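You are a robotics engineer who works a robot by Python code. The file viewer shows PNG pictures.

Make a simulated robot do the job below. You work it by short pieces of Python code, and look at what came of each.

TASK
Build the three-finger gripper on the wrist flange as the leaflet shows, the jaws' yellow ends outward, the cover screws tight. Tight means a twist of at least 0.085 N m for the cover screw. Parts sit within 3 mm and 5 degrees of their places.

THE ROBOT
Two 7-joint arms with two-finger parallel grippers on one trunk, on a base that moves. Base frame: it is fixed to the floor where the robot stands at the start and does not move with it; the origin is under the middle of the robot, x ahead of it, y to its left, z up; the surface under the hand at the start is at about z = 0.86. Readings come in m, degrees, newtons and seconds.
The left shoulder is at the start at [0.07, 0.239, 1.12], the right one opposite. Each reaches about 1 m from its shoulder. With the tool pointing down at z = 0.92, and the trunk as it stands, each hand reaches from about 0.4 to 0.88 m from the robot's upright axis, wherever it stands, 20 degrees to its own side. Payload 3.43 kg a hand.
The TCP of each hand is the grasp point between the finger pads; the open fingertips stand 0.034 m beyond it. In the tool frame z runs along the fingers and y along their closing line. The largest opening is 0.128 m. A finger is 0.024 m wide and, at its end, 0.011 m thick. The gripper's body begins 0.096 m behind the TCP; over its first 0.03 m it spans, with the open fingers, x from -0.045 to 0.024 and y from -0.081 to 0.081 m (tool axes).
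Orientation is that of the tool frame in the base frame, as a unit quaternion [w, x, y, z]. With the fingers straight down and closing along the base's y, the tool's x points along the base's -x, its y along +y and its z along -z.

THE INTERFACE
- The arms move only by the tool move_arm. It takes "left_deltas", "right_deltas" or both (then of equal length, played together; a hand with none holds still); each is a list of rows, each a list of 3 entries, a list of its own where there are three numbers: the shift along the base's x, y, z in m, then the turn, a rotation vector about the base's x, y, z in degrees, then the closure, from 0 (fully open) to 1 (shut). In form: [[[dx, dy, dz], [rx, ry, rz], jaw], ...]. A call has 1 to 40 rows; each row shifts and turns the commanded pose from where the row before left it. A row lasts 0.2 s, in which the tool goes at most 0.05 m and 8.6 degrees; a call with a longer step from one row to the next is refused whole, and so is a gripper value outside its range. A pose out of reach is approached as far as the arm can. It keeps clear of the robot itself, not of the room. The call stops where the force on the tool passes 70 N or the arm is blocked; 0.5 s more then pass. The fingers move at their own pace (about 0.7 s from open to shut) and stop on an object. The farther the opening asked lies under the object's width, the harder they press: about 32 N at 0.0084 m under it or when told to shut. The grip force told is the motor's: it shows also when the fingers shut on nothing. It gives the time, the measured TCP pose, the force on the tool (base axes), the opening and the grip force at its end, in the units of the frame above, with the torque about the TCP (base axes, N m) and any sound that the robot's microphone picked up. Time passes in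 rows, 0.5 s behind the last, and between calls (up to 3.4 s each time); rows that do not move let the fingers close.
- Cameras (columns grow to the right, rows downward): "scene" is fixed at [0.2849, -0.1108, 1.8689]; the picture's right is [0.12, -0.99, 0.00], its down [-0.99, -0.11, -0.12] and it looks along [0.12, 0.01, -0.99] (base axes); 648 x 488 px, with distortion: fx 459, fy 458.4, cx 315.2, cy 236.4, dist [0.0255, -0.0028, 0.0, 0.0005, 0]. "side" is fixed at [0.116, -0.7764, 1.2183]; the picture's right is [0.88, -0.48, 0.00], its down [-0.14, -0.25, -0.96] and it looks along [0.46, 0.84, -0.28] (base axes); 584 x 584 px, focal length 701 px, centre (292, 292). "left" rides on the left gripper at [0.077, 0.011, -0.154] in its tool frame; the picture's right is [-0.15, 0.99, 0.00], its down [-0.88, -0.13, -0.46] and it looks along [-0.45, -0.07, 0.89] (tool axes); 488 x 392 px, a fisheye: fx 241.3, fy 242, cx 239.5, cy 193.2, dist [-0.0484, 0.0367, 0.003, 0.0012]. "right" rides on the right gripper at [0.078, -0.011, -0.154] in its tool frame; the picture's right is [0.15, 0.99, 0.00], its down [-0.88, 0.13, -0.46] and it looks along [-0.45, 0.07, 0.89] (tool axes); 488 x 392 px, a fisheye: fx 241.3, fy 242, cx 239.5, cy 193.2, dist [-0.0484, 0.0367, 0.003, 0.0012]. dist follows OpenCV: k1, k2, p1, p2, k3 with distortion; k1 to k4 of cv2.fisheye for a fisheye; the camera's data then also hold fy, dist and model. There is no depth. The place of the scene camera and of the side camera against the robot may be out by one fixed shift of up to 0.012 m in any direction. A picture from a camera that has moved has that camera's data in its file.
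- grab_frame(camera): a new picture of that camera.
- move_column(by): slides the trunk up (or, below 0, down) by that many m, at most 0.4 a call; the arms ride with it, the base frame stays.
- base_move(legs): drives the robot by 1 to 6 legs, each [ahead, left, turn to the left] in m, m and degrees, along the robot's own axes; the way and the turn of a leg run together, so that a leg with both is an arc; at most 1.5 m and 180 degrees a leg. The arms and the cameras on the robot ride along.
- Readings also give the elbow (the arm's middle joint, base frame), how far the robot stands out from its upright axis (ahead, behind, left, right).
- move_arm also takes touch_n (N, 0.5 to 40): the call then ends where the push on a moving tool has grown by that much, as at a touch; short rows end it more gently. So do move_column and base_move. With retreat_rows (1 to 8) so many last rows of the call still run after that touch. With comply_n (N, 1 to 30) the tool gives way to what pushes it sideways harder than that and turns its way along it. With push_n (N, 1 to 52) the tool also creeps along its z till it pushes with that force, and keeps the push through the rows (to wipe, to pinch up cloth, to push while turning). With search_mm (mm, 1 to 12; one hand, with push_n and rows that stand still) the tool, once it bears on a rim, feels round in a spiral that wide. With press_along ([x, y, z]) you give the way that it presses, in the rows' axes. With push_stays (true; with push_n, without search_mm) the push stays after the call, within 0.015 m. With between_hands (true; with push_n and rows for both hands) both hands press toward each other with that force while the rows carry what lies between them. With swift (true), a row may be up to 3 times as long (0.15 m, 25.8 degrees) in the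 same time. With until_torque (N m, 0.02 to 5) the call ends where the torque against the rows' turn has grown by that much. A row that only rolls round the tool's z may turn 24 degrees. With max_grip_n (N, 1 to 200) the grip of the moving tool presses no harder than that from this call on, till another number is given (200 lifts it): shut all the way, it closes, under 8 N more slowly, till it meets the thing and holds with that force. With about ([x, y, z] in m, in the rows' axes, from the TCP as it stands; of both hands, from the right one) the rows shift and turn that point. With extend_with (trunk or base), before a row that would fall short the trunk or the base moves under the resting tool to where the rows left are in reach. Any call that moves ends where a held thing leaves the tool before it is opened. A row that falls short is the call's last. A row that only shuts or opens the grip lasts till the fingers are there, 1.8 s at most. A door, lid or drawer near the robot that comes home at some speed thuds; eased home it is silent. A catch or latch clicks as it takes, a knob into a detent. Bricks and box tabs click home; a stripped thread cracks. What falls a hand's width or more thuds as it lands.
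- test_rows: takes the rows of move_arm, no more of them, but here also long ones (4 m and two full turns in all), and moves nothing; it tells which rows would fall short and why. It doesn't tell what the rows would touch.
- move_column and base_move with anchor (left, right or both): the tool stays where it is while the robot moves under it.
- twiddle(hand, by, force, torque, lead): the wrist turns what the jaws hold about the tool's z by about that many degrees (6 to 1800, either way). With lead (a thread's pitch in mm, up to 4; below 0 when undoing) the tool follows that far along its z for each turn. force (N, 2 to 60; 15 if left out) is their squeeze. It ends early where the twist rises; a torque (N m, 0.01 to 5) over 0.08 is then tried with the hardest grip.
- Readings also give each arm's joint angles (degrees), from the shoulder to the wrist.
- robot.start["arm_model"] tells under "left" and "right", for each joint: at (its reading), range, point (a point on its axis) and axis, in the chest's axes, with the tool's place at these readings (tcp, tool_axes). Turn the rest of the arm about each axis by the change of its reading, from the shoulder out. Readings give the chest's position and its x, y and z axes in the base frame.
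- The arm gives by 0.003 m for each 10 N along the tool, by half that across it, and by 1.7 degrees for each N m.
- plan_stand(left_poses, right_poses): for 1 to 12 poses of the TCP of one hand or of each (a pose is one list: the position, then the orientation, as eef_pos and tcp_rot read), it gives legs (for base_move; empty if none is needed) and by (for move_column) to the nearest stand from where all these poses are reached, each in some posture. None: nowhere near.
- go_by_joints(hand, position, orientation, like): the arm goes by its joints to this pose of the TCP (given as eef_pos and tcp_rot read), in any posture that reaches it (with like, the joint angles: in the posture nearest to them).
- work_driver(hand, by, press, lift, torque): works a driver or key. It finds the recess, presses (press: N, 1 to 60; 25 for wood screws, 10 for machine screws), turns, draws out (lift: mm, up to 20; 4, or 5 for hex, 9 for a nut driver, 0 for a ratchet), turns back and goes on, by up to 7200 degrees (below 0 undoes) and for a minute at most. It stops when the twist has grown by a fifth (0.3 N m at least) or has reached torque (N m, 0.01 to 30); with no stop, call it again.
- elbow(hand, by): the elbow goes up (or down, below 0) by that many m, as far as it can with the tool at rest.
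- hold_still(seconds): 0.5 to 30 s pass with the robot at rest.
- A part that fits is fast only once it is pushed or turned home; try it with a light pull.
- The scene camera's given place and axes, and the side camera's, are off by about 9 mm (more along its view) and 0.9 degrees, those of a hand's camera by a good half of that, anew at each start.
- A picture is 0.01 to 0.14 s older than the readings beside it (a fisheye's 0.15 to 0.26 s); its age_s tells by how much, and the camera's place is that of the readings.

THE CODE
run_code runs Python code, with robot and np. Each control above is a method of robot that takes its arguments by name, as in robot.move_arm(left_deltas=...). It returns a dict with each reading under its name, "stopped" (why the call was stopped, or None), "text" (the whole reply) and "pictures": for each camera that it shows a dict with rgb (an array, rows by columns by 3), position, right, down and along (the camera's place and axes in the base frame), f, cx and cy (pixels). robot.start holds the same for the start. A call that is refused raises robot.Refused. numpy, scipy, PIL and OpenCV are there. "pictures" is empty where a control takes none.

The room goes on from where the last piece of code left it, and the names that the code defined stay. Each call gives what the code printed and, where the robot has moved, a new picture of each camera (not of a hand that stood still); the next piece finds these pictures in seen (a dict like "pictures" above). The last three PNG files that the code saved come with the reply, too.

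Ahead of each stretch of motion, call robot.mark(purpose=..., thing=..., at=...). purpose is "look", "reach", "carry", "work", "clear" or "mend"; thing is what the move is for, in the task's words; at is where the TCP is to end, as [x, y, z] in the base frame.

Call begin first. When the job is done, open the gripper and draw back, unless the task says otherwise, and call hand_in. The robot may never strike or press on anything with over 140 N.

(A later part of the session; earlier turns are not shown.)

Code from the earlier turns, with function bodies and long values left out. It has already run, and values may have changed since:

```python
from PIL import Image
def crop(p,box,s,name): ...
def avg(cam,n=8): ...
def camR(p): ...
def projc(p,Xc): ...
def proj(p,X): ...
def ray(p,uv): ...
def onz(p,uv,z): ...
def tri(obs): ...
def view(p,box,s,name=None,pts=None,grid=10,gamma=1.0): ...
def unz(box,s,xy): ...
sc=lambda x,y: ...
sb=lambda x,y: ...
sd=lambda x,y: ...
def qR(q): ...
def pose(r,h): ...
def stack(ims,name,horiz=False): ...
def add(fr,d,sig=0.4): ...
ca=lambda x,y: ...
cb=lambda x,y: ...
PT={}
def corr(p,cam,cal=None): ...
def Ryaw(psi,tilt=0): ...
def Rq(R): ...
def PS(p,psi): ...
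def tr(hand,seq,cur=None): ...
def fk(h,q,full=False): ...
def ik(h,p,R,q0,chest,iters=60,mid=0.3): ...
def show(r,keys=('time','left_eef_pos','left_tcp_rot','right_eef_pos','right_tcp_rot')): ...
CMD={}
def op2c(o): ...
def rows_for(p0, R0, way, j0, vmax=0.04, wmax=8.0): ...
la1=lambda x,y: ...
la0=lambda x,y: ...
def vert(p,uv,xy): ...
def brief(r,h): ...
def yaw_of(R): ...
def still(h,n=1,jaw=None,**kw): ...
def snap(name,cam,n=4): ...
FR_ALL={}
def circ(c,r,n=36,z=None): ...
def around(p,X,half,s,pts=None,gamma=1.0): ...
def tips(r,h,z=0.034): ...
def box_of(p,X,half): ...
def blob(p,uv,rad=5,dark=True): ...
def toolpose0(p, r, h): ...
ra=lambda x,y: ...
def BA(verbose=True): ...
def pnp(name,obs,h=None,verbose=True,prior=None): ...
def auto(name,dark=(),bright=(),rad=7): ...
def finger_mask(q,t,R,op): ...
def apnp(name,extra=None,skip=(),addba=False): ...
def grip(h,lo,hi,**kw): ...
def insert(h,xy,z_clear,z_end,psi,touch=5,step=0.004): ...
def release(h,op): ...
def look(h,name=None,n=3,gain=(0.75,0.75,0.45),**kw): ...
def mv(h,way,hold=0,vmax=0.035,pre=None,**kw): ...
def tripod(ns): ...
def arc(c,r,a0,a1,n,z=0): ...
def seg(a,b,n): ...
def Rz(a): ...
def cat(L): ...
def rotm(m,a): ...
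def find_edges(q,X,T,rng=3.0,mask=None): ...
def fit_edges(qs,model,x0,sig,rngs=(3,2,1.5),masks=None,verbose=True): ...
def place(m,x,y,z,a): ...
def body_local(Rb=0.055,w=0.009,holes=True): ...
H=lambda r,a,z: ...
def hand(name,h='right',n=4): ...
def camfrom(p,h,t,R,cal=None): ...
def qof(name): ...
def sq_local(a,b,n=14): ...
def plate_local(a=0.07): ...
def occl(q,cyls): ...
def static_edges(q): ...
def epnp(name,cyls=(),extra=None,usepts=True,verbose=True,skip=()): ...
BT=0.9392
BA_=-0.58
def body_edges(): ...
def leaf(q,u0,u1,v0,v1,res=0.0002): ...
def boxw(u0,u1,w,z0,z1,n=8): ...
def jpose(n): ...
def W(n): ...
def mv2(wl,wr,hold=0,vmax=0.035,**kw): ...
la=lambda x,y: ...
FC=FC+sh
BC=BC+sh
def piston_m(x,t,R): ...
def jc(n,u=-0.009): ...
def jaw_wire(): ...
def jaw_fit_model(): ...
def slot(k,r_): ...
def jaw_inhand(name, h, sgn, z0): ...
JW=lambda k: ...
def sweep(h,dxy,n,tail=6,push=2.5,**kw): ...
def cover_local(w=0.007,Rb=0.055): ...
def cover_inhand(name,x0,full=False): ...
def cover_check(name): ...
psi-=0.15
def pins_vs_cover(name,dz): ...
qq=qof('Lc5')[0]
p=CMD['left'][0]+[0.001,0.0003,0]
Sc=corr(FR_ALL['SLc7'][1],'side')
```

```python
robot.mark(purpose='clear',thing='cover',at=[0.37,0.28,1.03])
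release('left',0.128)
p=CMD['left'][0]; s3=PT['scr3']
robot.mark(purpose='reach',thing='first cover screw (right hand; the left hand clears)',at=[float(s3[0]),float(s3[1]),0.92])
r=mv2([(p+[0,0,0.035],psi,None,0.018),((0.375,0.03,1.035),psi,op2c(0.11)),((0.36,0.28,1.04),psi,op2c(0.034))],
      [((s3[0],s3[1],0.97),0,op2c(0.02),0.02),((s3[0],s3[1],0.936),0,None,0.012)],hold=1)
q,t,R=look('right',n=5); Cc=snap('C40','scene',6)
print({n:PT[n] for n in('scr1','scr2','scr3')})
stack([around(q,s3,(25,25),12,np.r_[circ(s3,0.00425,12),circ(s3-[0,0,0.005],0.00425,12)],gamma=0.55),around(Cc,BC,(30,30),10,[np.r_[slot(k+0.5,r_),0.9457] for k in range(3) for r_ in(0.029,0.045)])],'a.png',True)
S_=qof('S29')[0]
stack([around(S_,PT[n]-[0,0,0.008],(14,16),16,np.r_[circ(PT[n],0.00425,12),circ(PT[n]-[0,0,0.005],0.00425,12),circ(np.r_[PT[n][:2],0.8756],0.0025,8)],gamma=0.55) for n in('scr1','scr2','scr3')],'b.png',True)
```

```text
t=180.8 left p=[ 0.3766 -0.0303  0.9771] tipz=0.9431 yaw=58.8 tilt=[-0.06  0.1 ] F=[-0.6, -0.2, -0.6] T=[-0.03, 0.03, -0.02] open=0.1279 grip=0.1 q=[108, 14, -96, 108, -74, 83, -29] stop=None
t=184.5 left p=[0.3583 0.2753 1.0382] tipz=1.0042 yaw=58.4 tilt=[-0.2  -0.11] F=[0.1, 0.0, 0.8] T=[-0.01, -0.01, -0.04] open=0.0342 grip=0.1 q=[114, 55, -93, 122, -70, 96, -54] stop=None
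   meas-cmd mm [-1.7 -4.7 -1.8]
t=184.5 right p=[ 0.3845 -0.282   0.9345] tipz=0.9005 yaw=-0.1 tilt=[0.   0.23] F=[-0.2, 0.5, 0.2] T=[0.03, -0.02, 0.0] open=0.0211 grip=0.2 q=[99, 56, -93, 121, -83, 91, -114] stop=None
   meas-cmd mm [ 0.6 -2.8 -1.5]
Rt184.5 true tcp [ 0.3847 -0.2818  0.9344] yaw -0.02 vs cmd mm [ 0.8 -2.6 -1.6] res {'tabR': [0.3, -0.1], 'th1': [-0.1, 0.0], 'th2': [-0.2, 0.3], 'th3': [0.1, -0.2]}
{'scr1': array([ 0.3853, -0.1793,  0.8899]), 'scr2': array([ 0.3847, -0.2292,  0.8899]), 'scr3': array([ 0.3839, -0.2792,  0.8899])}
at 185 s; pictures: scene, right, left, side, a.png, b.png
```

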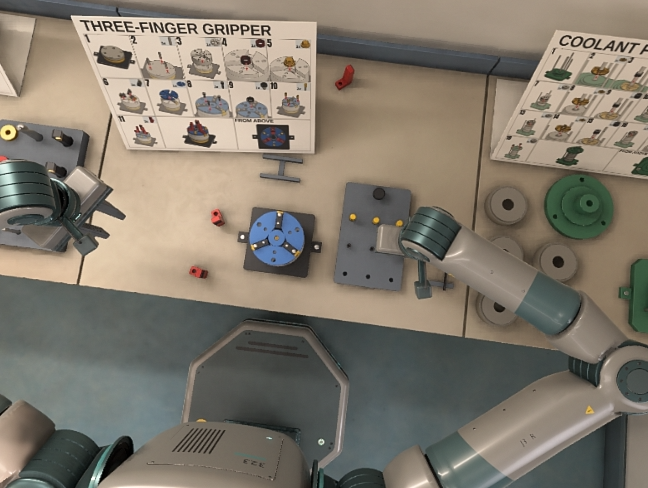

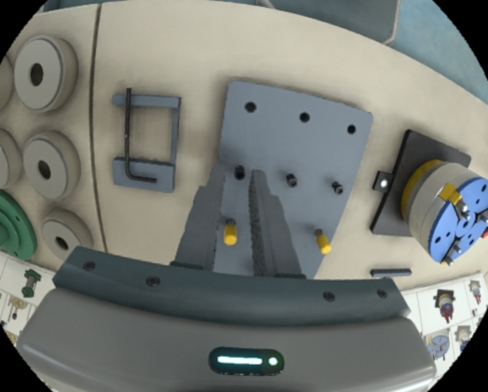

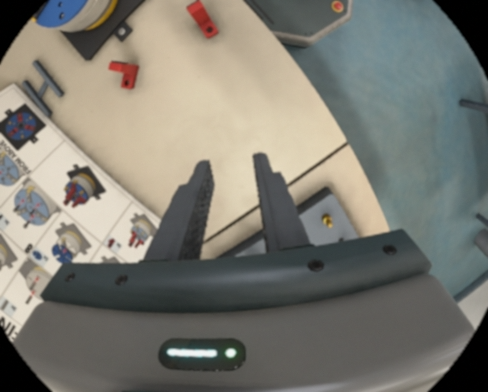

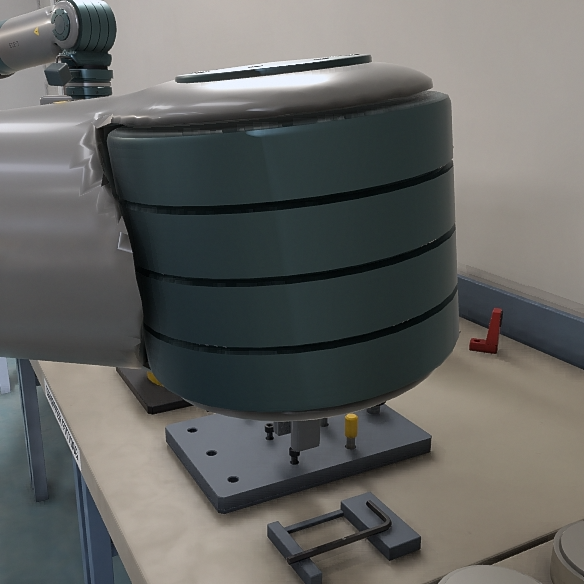

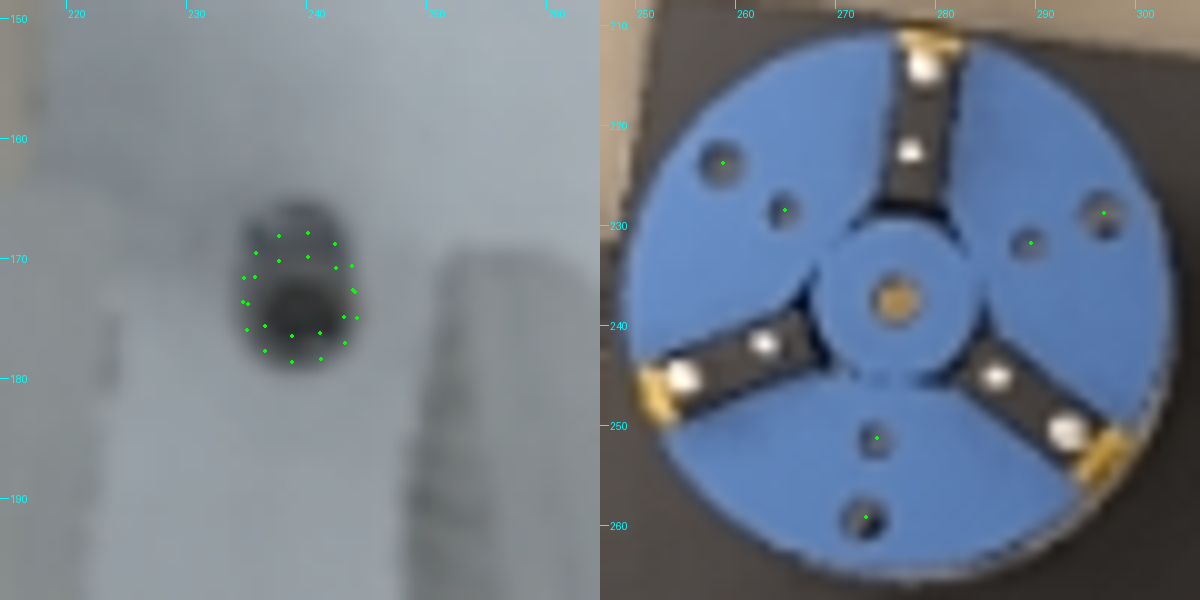

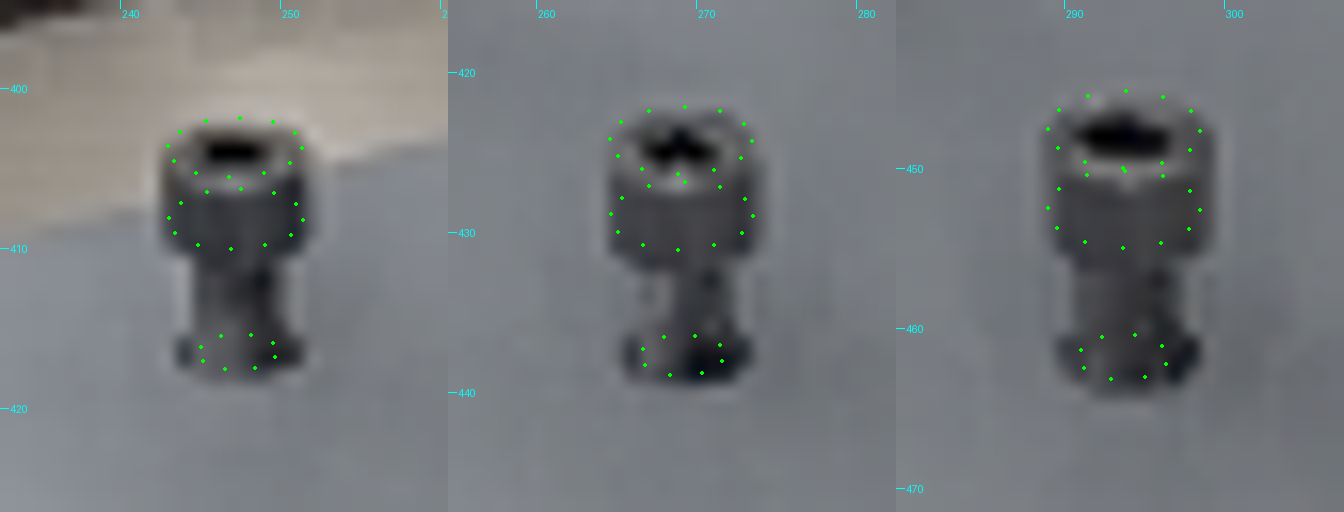

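```python
def screw_fit(q,c0):
    def mdl(x):
        v=q['position']-x[:3]; a=np.degrees(np.arctan2(v[1],v[0]))
        return arc(x[:2],0.0046,a+80,a+280,14,x[2]-0.0004)
    return fit_edges(q,mdl,c0,[.001,.001,.0001],rngs=(2,1.5))
s=screw_fit(q,s3-[0,0,0.0002]); s=(s+s3)/2
r=mv('right',[((s[0],s[1],0.9188),0,op2c(0.018),0.005)])
q,t,R=look('right',n=4); print(R.T@(s-t))
around(q,s,(25,25),12,np.r_[circ(s,0.0046,12)],gamma=0.55).save('a.png')
```

```text
fit [ 0.3844 -0.2793  0.8897] n 14 med res px 0.15
t=185.9 right p=[ 0.3842 -0.2784  0.917 ] tipz=0.8830 yaw=-0.1 tilt=[0.   0.34] F=[-0.8, -0.4, 0.2] T=[-0.02, -0.01, 0.05] open=0.0182 grip=0.1 q=[97, 55, -94, 122, -85, 90, -114] stop=None
   meas-cmd mm [ 0.1  0.8 -1.8]
Rt185.9 true tcp [ 0.3843 -0.2779  0.9173] yaw -0.03 vs cmd mm [ 0.2  1.4 -1.5] res {'tabR': [0.4, -0.1], 'th1': [-0.1, -0.0], 'th2': [-0.2, 0.1], 'th3': [0.0, 0.0]}
[ 0.0001 -0.0014  0.0275]
at 186 s; pictures: scene, right, side, a.png
```

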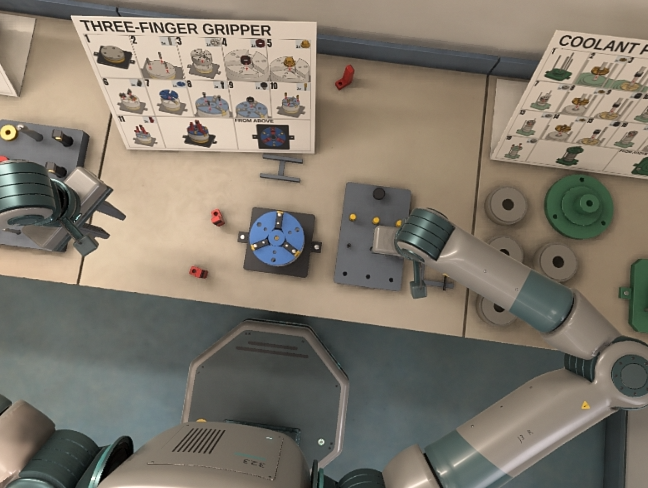

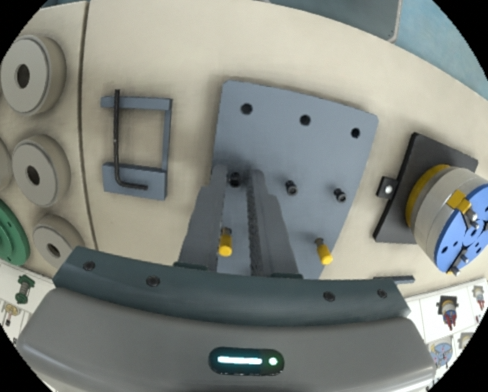

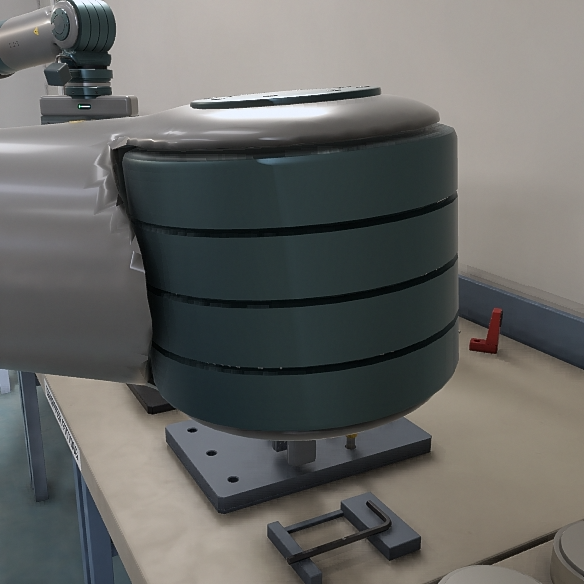

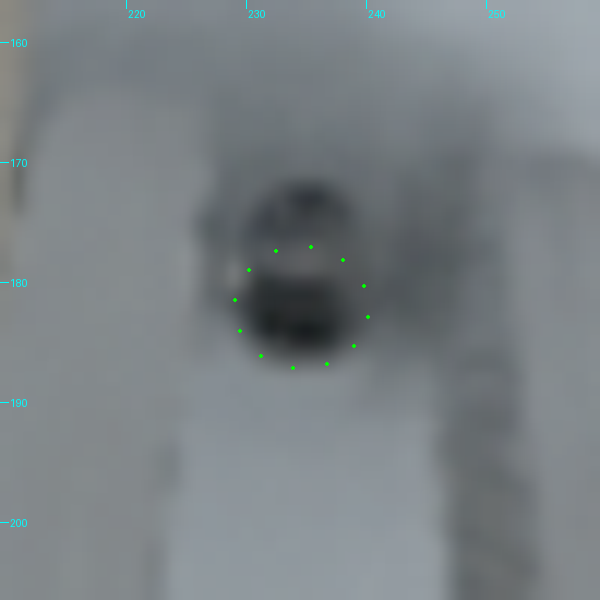

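```python
p=CMD['right'][0]+[0,-0.0009,0]
r=mv('right',[(p,0,None)])
r=grip('right',0.006,0.011)
CT=0.9457; CC=BC+[-0.0002,0,CT-BT]
def cover_edges(q,c=None,a=None):
    c=CC if c is None else c; a=BA_ if a is None else a
    L=[rotm(arc((0,0),0.055,12,108,22),k) for k in(0,120,240)]; X,T=place(cat(L),*c,a)
    n=X-c; vis=((q['position']-X)*n).sum(1)>0
    return X[~vis],T[~vis]
HS=[np.r_[slot(k+0.5,0.029),CT] for k in range(3)]; HY=[np.r_[slot(k+0.5,0.045),CT] for k in range(3)]
for k in range(3):
    PT['hy%d'%k]=HY[k]+[-0.0002,0,0]; PT['hs%d'%k]=HS[k]+[-0.0002,0,0]
def asm(name,h='right',n=4,holes=('hy0','hy1','hy2'),gain=None):
    snap(name,h,n); q0,_,_=qof(name)
    q,t,R=epnp(name,[(FC,0.056,0.899,0.95)],extra=cover_edges(q0),verbose=True)
    if gain is not None: CMD[h][0]=CMD[h][0]+np.array(gain)*(t-CMD[h][0])
    return q,t,R
h=HS[0]
robot.mark(purpose='carry',thing='first cover screw into the front-left hole of the cover',at=[float(h[0]),float(h[1]),0.99])
r=mv('right',[(p+[0,0,0.025],0,None,0.013),(p+[0,0.01,0.07],0,None),((0.388,-0.18,1.025),0,None),((h[0],h[1]-0.025,1.03),0,None),((h[0],h[1]-0.0005,1.022),0,None,0.02),((h[0],h[1]-0.0005,1.005),0,None,0.008)],hold=1)
q,t,R=asm('Rk1'); Sc=snap('S41','side',4); print('hole in tool',R.T@(h-t))
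ax=np.array([t+R@np.array([0,0,z]) for z in(0.0275,0.0335,0.04,0.045,0.05,0.055)])
stack([around(q,h,(60,55),6,np.r_[ax,HS,HY,cover_edges(q)[0]],gamma=0.7),around(Sc,h+[0,0,0.015],(25,25),13,np.r_[ax,HS,HY],gamma=0.7)],'a.png',True)
```

```text
t=186.4 right p=[ 0.3831 -0.2787  0.9171] tipz=0.8831 yaw=-0.1 tilt=[0.   0.34] F=[0.1, 0.0, -0.4] T=[0.03, 0.0, -0.01] open=0.0182 grip=0.2 q=[97, 55, -94, 122, -85, 90, -114] stop=None
   meas-cmd mm [-1.2  0.4 -1. ]
t=186.9 right p=[ 0.3831 -0.2789  0.9173] tipz=0.8833 yaw=0.0 tilt=[-0.11  0.34] F=[0.5, 0.1, -0.3] T=[-0.02, -0.02, 0.01] open=0.0086 grip=31.9 q=[97, 55, -94, 122, -85, 90, -114] stop=None
t=191.6 right p=[ 0.393  -0.0041  1.006 ] tipz=0.9720 yaw=0.0 tilt=[-0.11  0.34] F=[-0.1, -0.9, -0.7] T=[-0.03, 0.02, 0.01] open=0.0086 grip=32.3 q=[106, 18, -90, 106, -74, 90, -91] stop=None
   meas-cmd mm [0.9 0.1 1. ]
Rk1 tcp [ 0.3927 -0.0029  1.0055] yaw -0.11 vs reading [0.1 0.9 0.4] vs cmd [0.7 1.3 0.5] edges 61 pts 4 med 0.12
hole in tool [ 0.0003 -0.0008  0.0598]
at 192 s; pictures: scene, right, side, a.png
```

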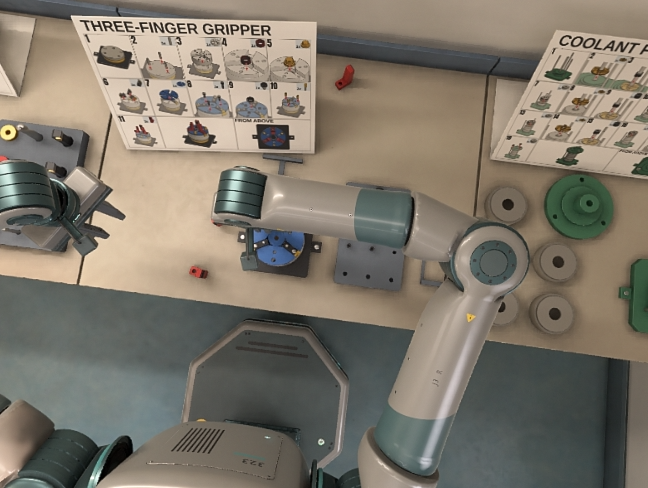

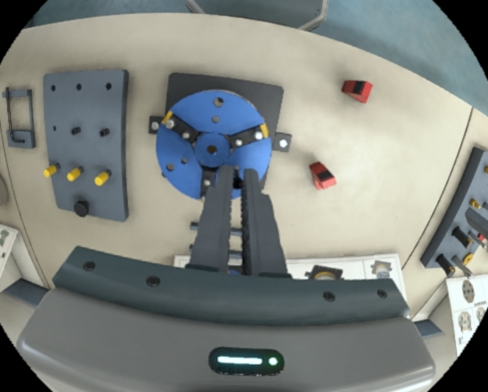

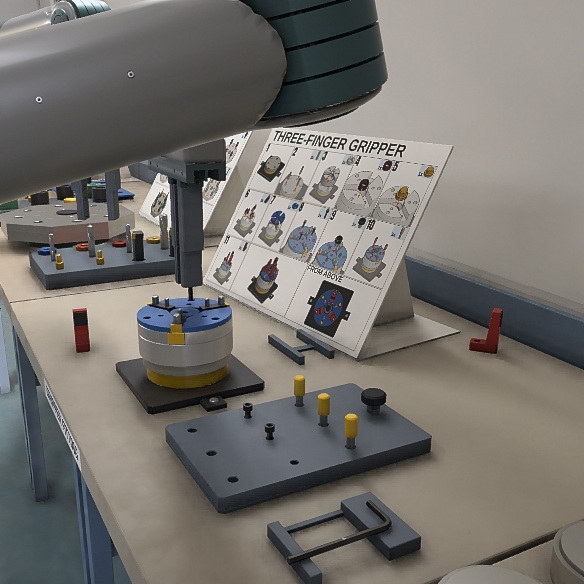

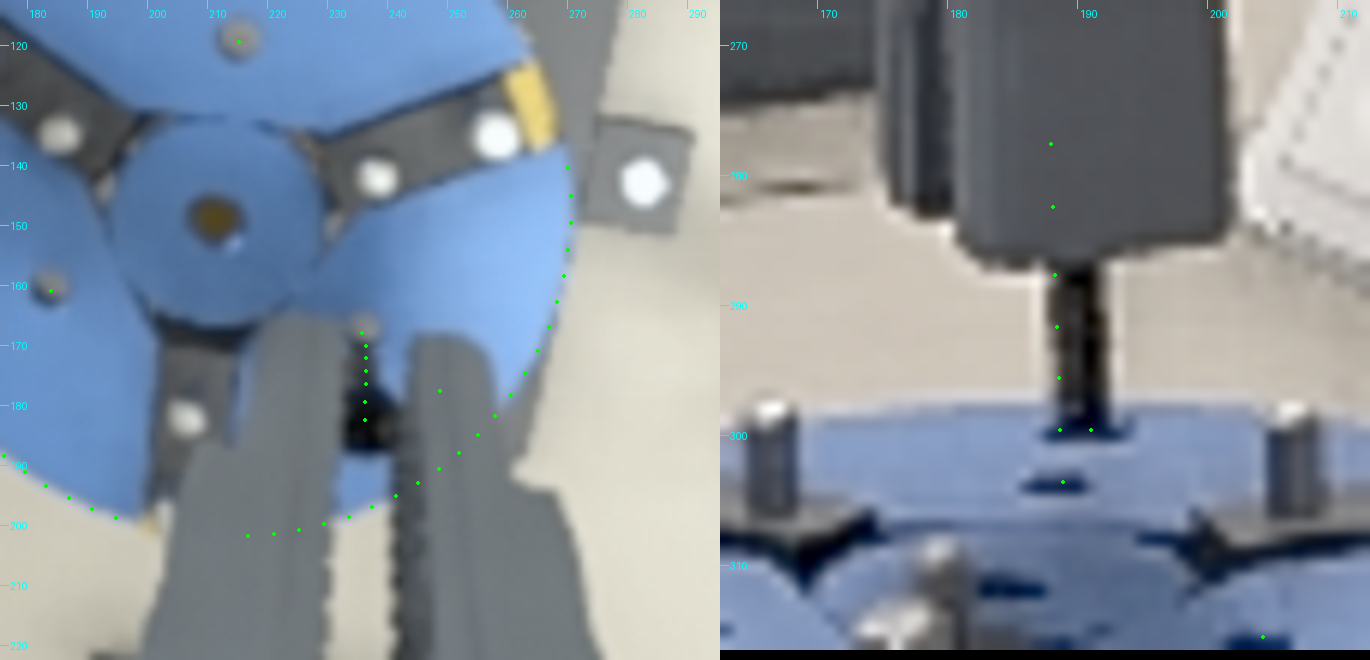

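```python
q,t,R=asm('Rk2','right')
S=snap('S42','side',6)
tip=t+R@np.array([0,0,0.054]); top=t+R@np.array([0,0,0.0275])
pts=np.array([HS[0],tip,top])
a=around(S,HS[0]+[0,0,0.015],(40,36),10,pts=pts,gamma=0.8)
b=around(q,HS[0]+[0,0,0.01],(40,36),10,pts=pts,gamma=0.8)
stack([a,b],'a.png',True)
Image.fromarray(q['rgb'].astype(np.uint8)).resize((976,784),Image.LANCZOS).save('b.png')
Image.fromarray(S['rgb'].astype(np.uint8)).save('c.png')
```

```text
Rk2 tcp [ 0.3927 -0.0029  1.0054] yaw -0.11 vs reading [0.2 0.9 0.3] vs cmd [0.7 1.3 0.4] edges 61 pts 4 med 0.12
at 192 s; pictures: a.png, b.png, c.png
```

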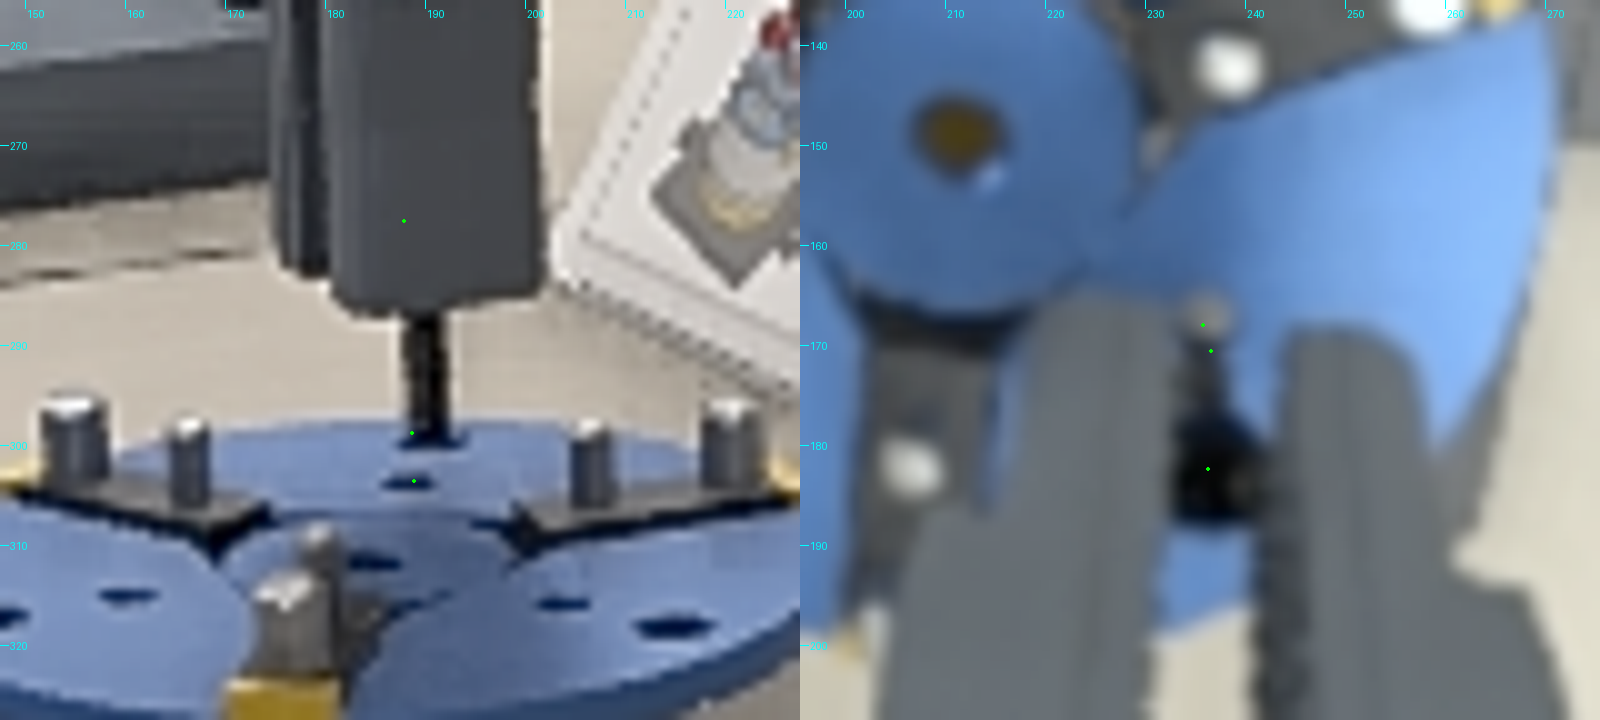

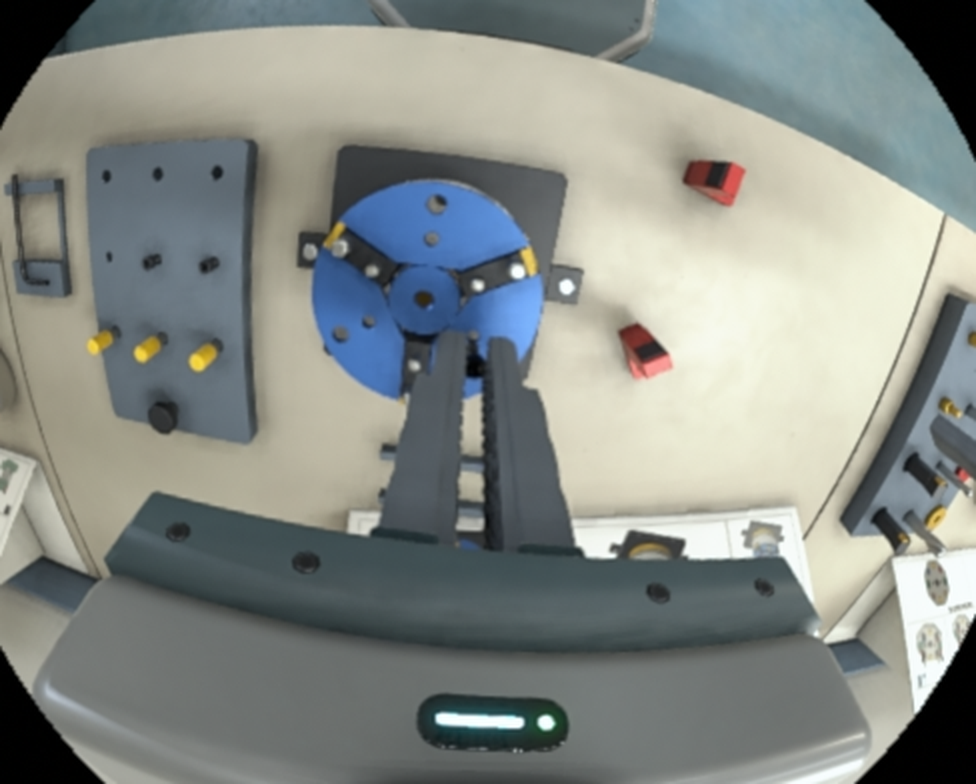

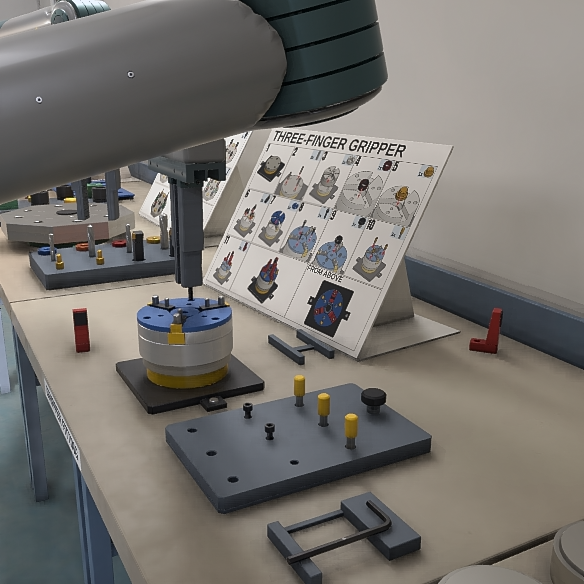

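```python
np.set_printoptions(linewidth=200)
g=S['rgb'].astype(float)
print(g[284:308,182:197].mean(2).round().astype(int))
def cen(row,x0):
    bg=np.linspace(row[:2].mean(),row[-2:].mean(),len(row)); w=np.clip(1-row/bg,0,1); w=w*(w>0.12)
    return x0+(w*np.arange(len(row))).sum()/w.sum(), w.sum()
for y in list(range(287,297))+[299,300,303,304]:
    print(y,cen(g[y,183:198].mean(1),183))
print(proj(S,np.array([HS[0],HY[0],tip,HS[1],HS[2],HY[2]])))
h=q['rgb'].astype(float)
print(h[162:190,229:246,2].round().astype(int))
print(h[162:172,229:246,0].round().astype(int))
print(proj(q,np.array([HS[0],tip,top])))
```

```text
[[ 64  66  58  55  53  52  51  52  52  52  51  51  51  48  48]
 [ 55  63  56  51  51  50  51  52  52  50  49  44  45  39  41]
 [ 62  46  47  42  41  47  46  52  54  49  39  49  74  72 110]
 [180  90  95  50  51 106  33  27  22  18  81 181 163 160 170]
 [185 191 201 205 209 222 103  15   0   4  72 167 154 156 162]
 [176 178 179 181 182 206  55  19  18   7  77 169 155 159 162]
 [177 179 178 177 180 206  49  22  20   9  76 174 156 159 162]
 [176 176 177 176 179 203  50  26  29   1  39 179 153 157 164]
 [175 176 176 175 177 198  91  23  22   8  37 180 159 164 169]
 [178 178 177 177 180 194  88  18  20   0  31 161 161 164 169]
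 [178 178 177 177 179 192 127  35  26   0  43 187 162 164 170]
 [178 178 177 178 178 190 127  30  27   3  40 188 166 168 169]
 [179 179 178 178 177 183 131  29  19   8  35 171 168 169 172]
 [191 192 191 191 193 187 111  22  18   4  35 166 176 174 181]
 [125 128 125 125 125 130 107  43  37   2  24 122 120 118 120]
 [136 136 135 135 133 143  98  23   5   4  18  96  80 128 132]
 [138 139 139 137 139 106  36  24  27  29  23  37  85 137 135]
 [135 136 135 133 133 143 126 131 129 130 125 139 141 131 131]
 [132 132 131 132 130 137 136 138 134 125 119 120 122 124 129]
 [132 128 128 132 143  92  87  75  72 116 114 118 120 126 126]
 [134 131 132 133  66  29  27  24  26  77 115 118 119 121 123]
 [125 121 120 122 137 130 123 116 110 118 108 113 115 122 120]
 [128 124 125 123 122 117 110 104 100 100 104 111 118 122 128]
 [ 92  94  90  92  93  89  83  75  81  78  73  72  74  79  95]]
287 (np.float64(188.88389377582797), np.float64(4.669084679284915))
288 (np.float64(190.0873209211922), np.float64(3.920846226955022))
289 (np.float64(189.9460258094722), np.float64(3.9647746616467527))
290 (np.float64(189.93693446215914), np.float64(3.963098004536726))
291 (np.float64(190.06575070301852), np.float64(4.14651085884448))
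292 (np.float64(190.17578769268718), np.float64(3.9544800316756894))
293 (np.float64(190.182575149355), np.float64(4.094673105903435))
294 (np.float64(190.31620537769805), np.float64(3.671361412934249))
295 (np.float64(190.30876530034496), np.float64(3.7012737053325577))
296 (np.float64(190.32399694157397), np.float64(3.7343795636181922))
299 (np.float64(190.82506190656633), np.float64(4.578900709650478))
300 (np.float64(190.59309741097096), np.float64(5.303091114167154))
303 (np.float64(188.69854459688452), np.float64(1.4388280734275234))
304 (np.float64(188.45277817661542), np.float64(4.04956144617241))
[[188.8504 303.5597]
 [191.0604 299.555 ]
 [188.6659 298.8001]
 [160.6171 314.9369]
 [204.2522 315.5005]
 [215.3831 317.9403]]
[[123 125 124 125 129 129 134 138 144 151 161 168 174 181 188 194 199]
 [121 122 122 122 125 125 127 133 139 149 160 169 176 183 189 194 199]
 [115 116 116 117 117 118 121 126 132 141 155 168 175 180 186 192 197]
 [107 109 111 110 109 110 114 119 126 132 147 163 173 178 183 189 195]
 [100 102 104 103 102 103 107 112 119 127 141 156 171 178 182 187 193]
 [ 94  95  98  98  95  95  98 105 114 125 135 151 168 177 179 180 179]
 [ 90  93  94  93  86  84  90 102 114 121 130 147 167 173 172 160 146]
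 [ 90  93  95  94  84  72  71  80  94 108 127 151 168 171 163 139 116]
 [ 91  94  96  98  92  66  49  51  68  99 135 161 171 168 150 122  98]
 [ 91  94  95  97  92  69  47  45  66 108 148 170 174 166 140 108  91]
 [ 92  95  94  92  83  64  49  44  60  99 141 167 175 168 138 105  88]
 [ 93  95  94  86  70  58  46  43  54  87 135 168 178 171 145 109  88]
 [ 93  95  94  84  65  53  41  38  49  81 135 172 181 173 143 110  89]
 [ 95  96  96  88  71  56  41  34  43  75 132 173 182 168 132  99  87]
 [ 94  96  95  88  72  60  46  35  40  70 121 162 178 165 125  92  84]
 [ 95  96  95  86  66  50  39  31  32  50  87 130 161 161 121  87  82]
 [ 96  97  95  83  53  34  27  24  24  30  52  88 129 144 115  85  81]
 [ 95  96  95  80  46  24  19  17  18  21  30  50  85 112 100  82  81]
 [ 96  96  96  83  52  25  14  12  12  14  19  28  49  72  76  74  77]
 [ 96  97  96  82  51  22   9   7   6   7  11  20  31  47  60  67  75]
 [ 96  97  93  75  41  14   5   4   3   5  12  21  30  42  56  67  75]
 [ 96  96  90  68  32   6   3   4   3   7  20  27  32  45  59  67  75]
 [ 96  96  90  67  30   6   6   5   3  10  26  32  31  44  55  62  71]
 [ 95  96  91  69  32  12  12   8   4   7  21  27  25  35  47  57  66]
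 [ 96  96  93  73  37  15  13  11   5   6  16  21  26  36  49  57  65]
 [ 95  98  97  83  51  28  22  19  14  15  20  26  33  45  55  62  67]
 [ 95 100 104 101  87  74  65  58  53  59  65  62  54  54  60  66  70]
 [ 95  98 106 117 130 133 126 117 112 119 126 112  82  61  60  63  68]]
[[ 46  47  46  46  49  48  51  53  55  57  63  67  69  74  79  83  86]
 [ 48  47  47  46  48  49  51  54  56  60  64  68  71  76  80  83  86]
 [ 50  50  48  48  48  51  57  62  63  62  65  69  71  74  77  81  84]
 [ 58  58  57  53  54  61  72  78  79  73  69  69  70  72  75  79  84]
 [ 69  68  67  63  63  72  85  94  95  88  77  71  72  73  76  80  86]
 [ 76  75  75  71  69  76  87  99 104  97  80  71  71  74  77  81  85]
 [ 78  79  77  72  64  67  80  97 105  94  76  68  71  73  76  75  73]
 [ 79  80  79  73  62  53  58  70  78  73  66  68  71  73  75  70  65]
 [ 79  81  81  77  68  46  35  37  45  54  66  72  73  74  72  66  63]
 [ 79  81  81  79  73  51  34  31  40  60  74  78  76  74  68  62  65]]
[[235.8157 167.9752]
 [236.5596 170.5858]
 [236.2952 182.4434]]
at 192 s; pictures: none, as the robot has not moved
```

```python
c=CMD['right'][0].copy()
mv('right',[((c[0]-0.0024,c[1]+0.0002,c[2]-0.0025),0,None)],hold=1)
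def chk(nm,sn,k,h='right',ztip=0.054):
    q,t,R=asm(nm,h); S=snap(sn,'side',6)
    tip=t+R@np.array([0,0,ztip]); pts=np.array([HS[k],tip])
    a=around(S,HS[k]+[0,0,0.008],(25,22),16,pts=pts,gamma=0.8)
    b=around(q,HS[k]+[0,0,0.006],(25,22),16,pts=pts,gamma=0.8)
    stack([a,b],'a.png',True); return q,t,R,S
q,t,R,S=chk('Rk3','S43',0)
g=S['rgb'].astype(float)
for y in list(range(290,306)):
    print(y,np.round(cen(g[y,182:196].mean(1),182),2))
```

```text
t=192.2 right p=[ 0.3903 -0.0035  1.0018] tipz=0.9678 yaw=0.0 tilt=[-0.11  0.34] F=[0.0, 0.2, 0.4] T=[0.0, 0.0, 0.02] open=0.0086 grip=31.5 q=[105, 18, -90, 107, -74, 90, -91] stop=None
   meas-cmd mm [ 0.6  0.5 -0.7]
Rk3 tcp [ 0.3919 -0.0032  1.0039] yaw -0.1 vs reading [ 1.3 -0.1  1.4] vs cmd [2.3 0.8 1.4] edges 61 pts 4 med 0.16
290 [188.29   3.81]
291 [188.5    3.53]
292 [188.49   3.55]
293 [188.64   3.69]
294 [188.71   3.62]
295 [188.96   4.25]
296 [188.52   3.45]
297 [188.88   4.02]
298 [188.98   3.86]
299 [189.91   5.03]
300 [190.27   5.62]
301 [189.     2.72]
302 [189.     0.12]
303 [188.94   1.66]
304 [188.44   4.26]
305 [189.55   0.35]
at 192 s; pictures: scene, side, a.png
```

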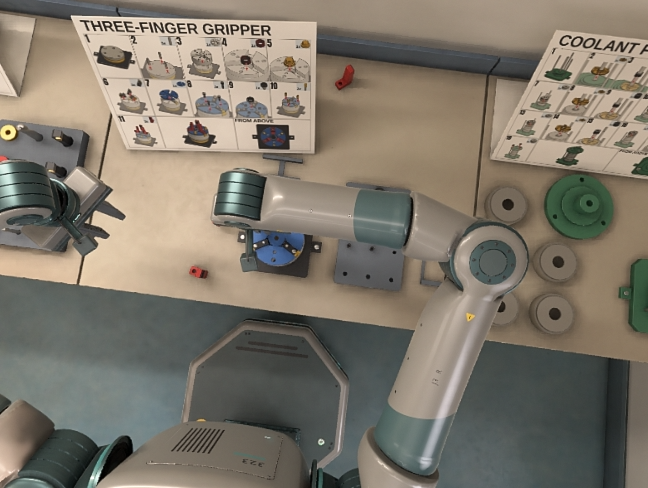

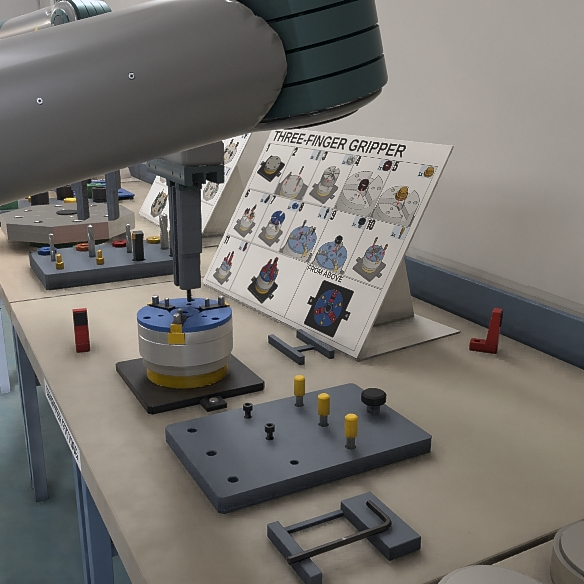

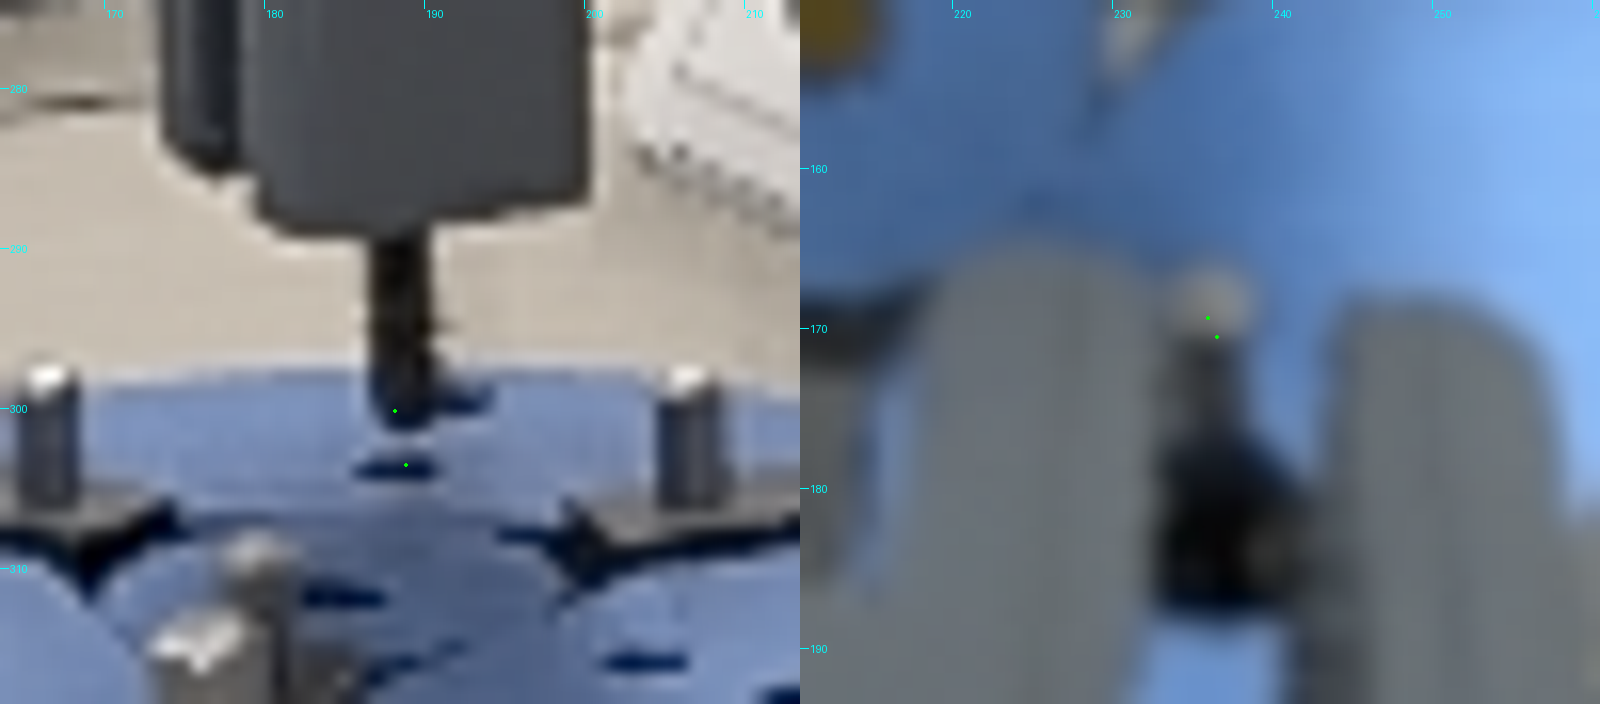

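```python
c=CMD['right'][0].copy()
r=mv('right',[((c[0]-0.0006,c[1]+0.0002,c[2]-0.001),0,None),((c[0]-0.0006,c[1]+0.0002,0.984),0,None,0.0025)],touch_n=5)
print(r['text'])
q,t,R,S=chk('Rk4','S44',0,ztip=0.053)
```

```text
t=194.2 right p=[ 0.3902 -0.0042  0.9831] tipz=0.9491 yaw=-0.0 tilt=[0.   0.46] F=[1.9, -0.5, 0.2] T=[-0.01, -0.04, -0.01] open=0.0086 grip=31.7 q=[104, 18, -91, 108, -76, 89, -90] stop=None
   meas-cmd mm [ 1.1 -0.4 -0.9]
time: 194.2
left_eef_pos: [0.3591, 0.2767, 1.0381]
left_tcp_rot: [-0.001, -0.488, 0.873, -0.003]
left_wrist_force: [-0.5, -0.7, 0.0]
left_wrist_torque: [0.03, -0.01, -0.02]
left_opening: 0.0342
left_grasp_force: 0.1
left_joint angles: [113.6, 55.4, -93.4, 122.0, -70.3, 96.2, -54.1]
left_elbow: [0.1987, 0.5728, 1.2279]
right_eef_pos: [0.3902, -0.0042, 0.9831]
right_tcp_rot: [-0.004, 0.0, 1.0, 0.0]
right_wrist_force: [1.9, -0.5, 0.2]
right_wrist_torque: [-0.01, -0.04, -0.01]
right_opening: 0.0086
right_grasp_force: 31.7
right_joint angles: [103.9, 17.9, -91.3, 108.1, -76.4, 88.7, -90.1]
right_elbow: [0.3551, -0.3408, 1.2221]
right joints allow a turn about the tool's z of: [300.0, -80.0]
trunk travel left (down, up): [-0.6, 0.34]
robot x, y, heading: [-0.128, 0.0009, -0.3]
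stands out: [0.576, 0.299, 0.645, 0.398]
chest position: [-0.1169, 0.0021, 1.1204]
chest axes: [[1.0, -0.0024, -0.0043], [0.0024, 1.0, -0.001], [0.0043, 0.001, 1.0]]
Rk4 tcp [ 0.3905 -0.0038  0.9838] yaw -0.16 vs reading [0.2 0.7 0.3] vs cmd [ 1.4  0.  -0.2] edges 61 pts 4 med 0.13
at 194 s; pictures: scene, right, side, a.png
```

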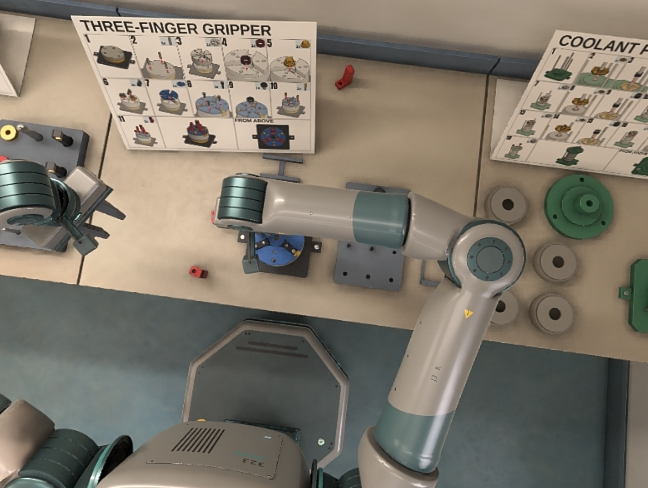

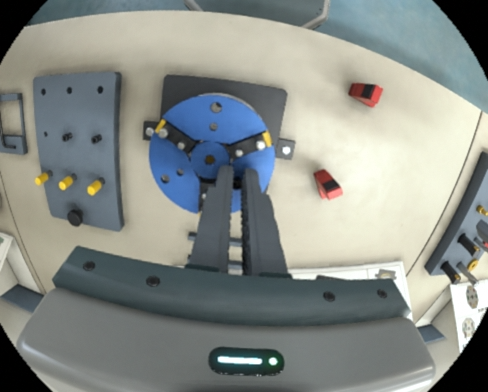

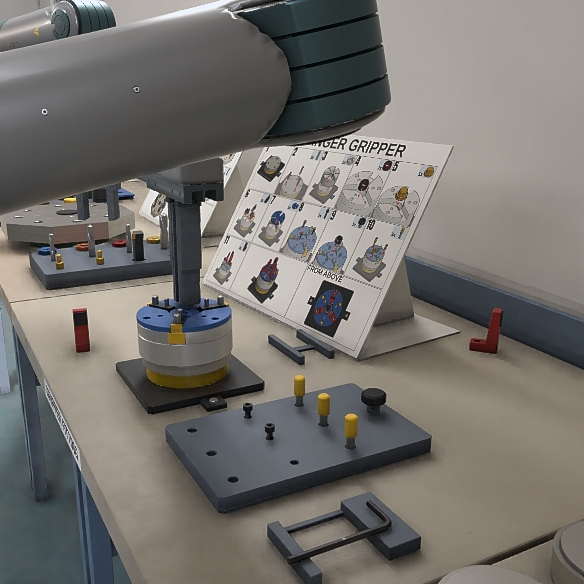

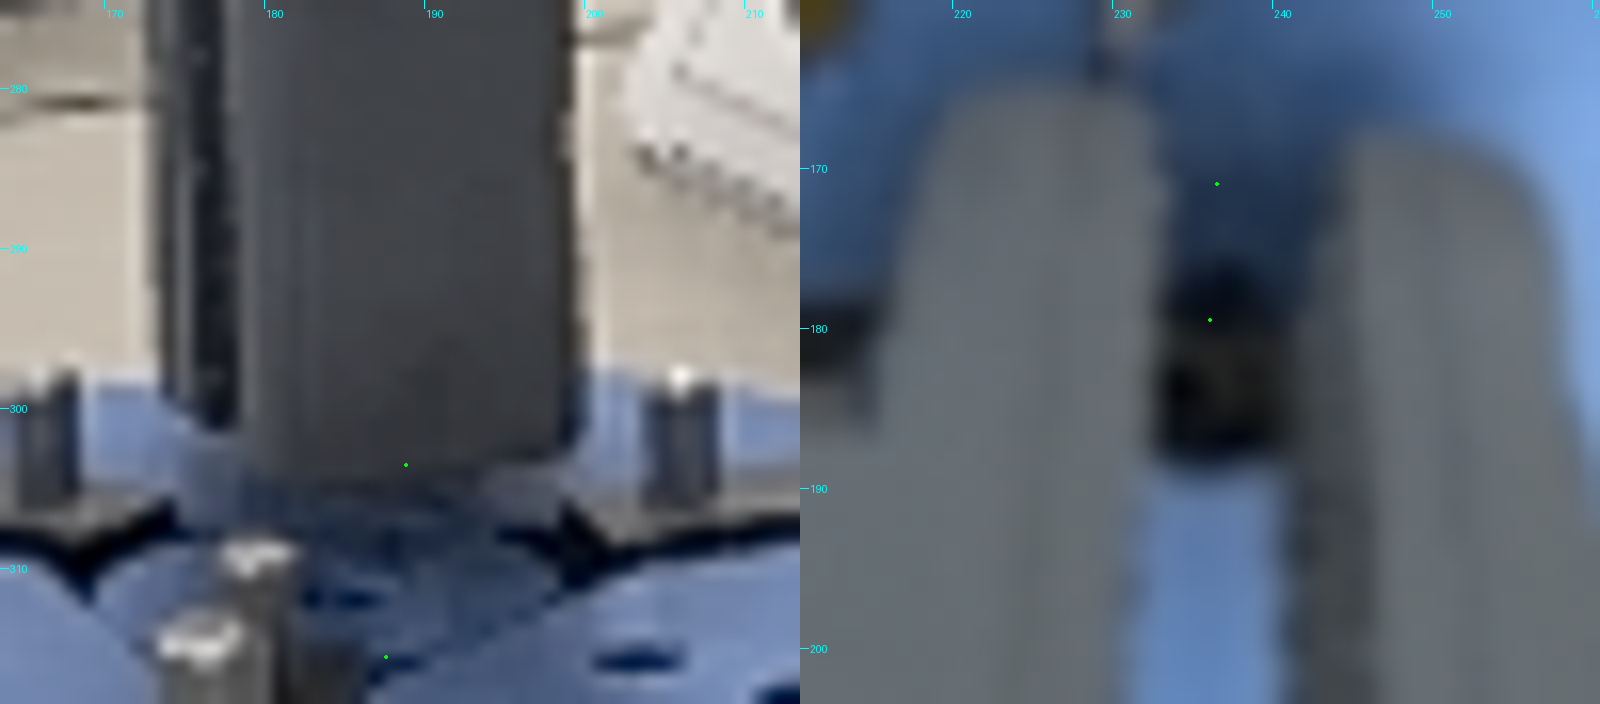

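```python
c=CMD['right'][0].copy()
r=mv('right',[((c[0]+0.0007,c[1],0.9805),0,None,0.0008)],touch_n=3)
print(r['text'])
q,t,R,S=chk('Rk5','S45',0,ztip=0.0275)
```

```text
t=195.5 right p=[ 0.3903 -0.0042  0.9831] tipz=0.9491 yaw=-0.1 tilt=[0.   0.46] F=[0.5, 1.1, -0.1] T=[0.01, 0.01, 0.01] open=0.0086 grip=32.2 q=[104, 18, -91, 108, -76, 89, -90] stop=stopped in row 4 (right hand): the force on the tool changed by as much as was asked; the commanded pose now lies on the row's line, as far along as the tool got
   stopped in row 4 (right hand): the force on the tool changed by as much as was asked; the commanded pose now lies on the row's line, as far along as the tool got
   meas-cmd mm [ 0.5 -0.4  2.6]
time: 195.5
left_eef_pos: [0.3589, 0.2769, 1.038]
left_tcp_rot: [-0.001, -0.488, 0.873, -0.003]
left_wrist_force: [-0.7, 0.6, -0.4]
left_wrist_torque: [-0.01, 0.02, 0.01]
left_opening: 0.0342
left_grasp_force: 0.0
left_joint angles: [113.6, 55.4, -93.4, 122.0, -70.3, 96.2, -54.1]
left_elbow: [0.1987, 0.5728, 1.2279]
right_eef_pos: [0.3903, -0.0042, 0.9831]
right_tcp_rot: [-0.004, 0.001, 1.0, 0.0]
right_wrist_force: [0.5, 1.1, -0.1]
right_wrist_torque: [0.01, 0.01, 0.01]
right_opening: 0.0086
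right_grasp_force: 32.2
right_joint angles: [103.8, 18.0, -91.3, 108.0, -76.3, 88.8, -90.4]
right_elbow: [0.3551, -0.3408, 1.2221]
right joints allow a turn about the tool's z of: [300.0, -80.0]
trunk travel left (down, up): [-0.602, 0.338]
robot x, y, heading: [-0.1281, 0.0009, -0.3]
stands out: [0.576, 0.299, 0.645, 0.398]
chest position: [-0.1174, 0.0023, 1.1203]
chest axes: [[1.0, -0.0023, -0.004], [0.0023, 1.0, -0.0012], [0.004, 0.0012, 1.0]]
stopped in row 4 (right hand): the force on the tool changed by as much as was asked; the commanded pose now lies on the row's line, as far along as the tool got
Rk5 tcp [ 0.3904 -0.0038  0.9838] yaw -0.18 vs reading [ 0.6 -0.   0.8] vs cmd [0.6 0.1 0.7] edges 62 pts 4 med 0.16
at 195 s; pictures: scene, side, a.png
```

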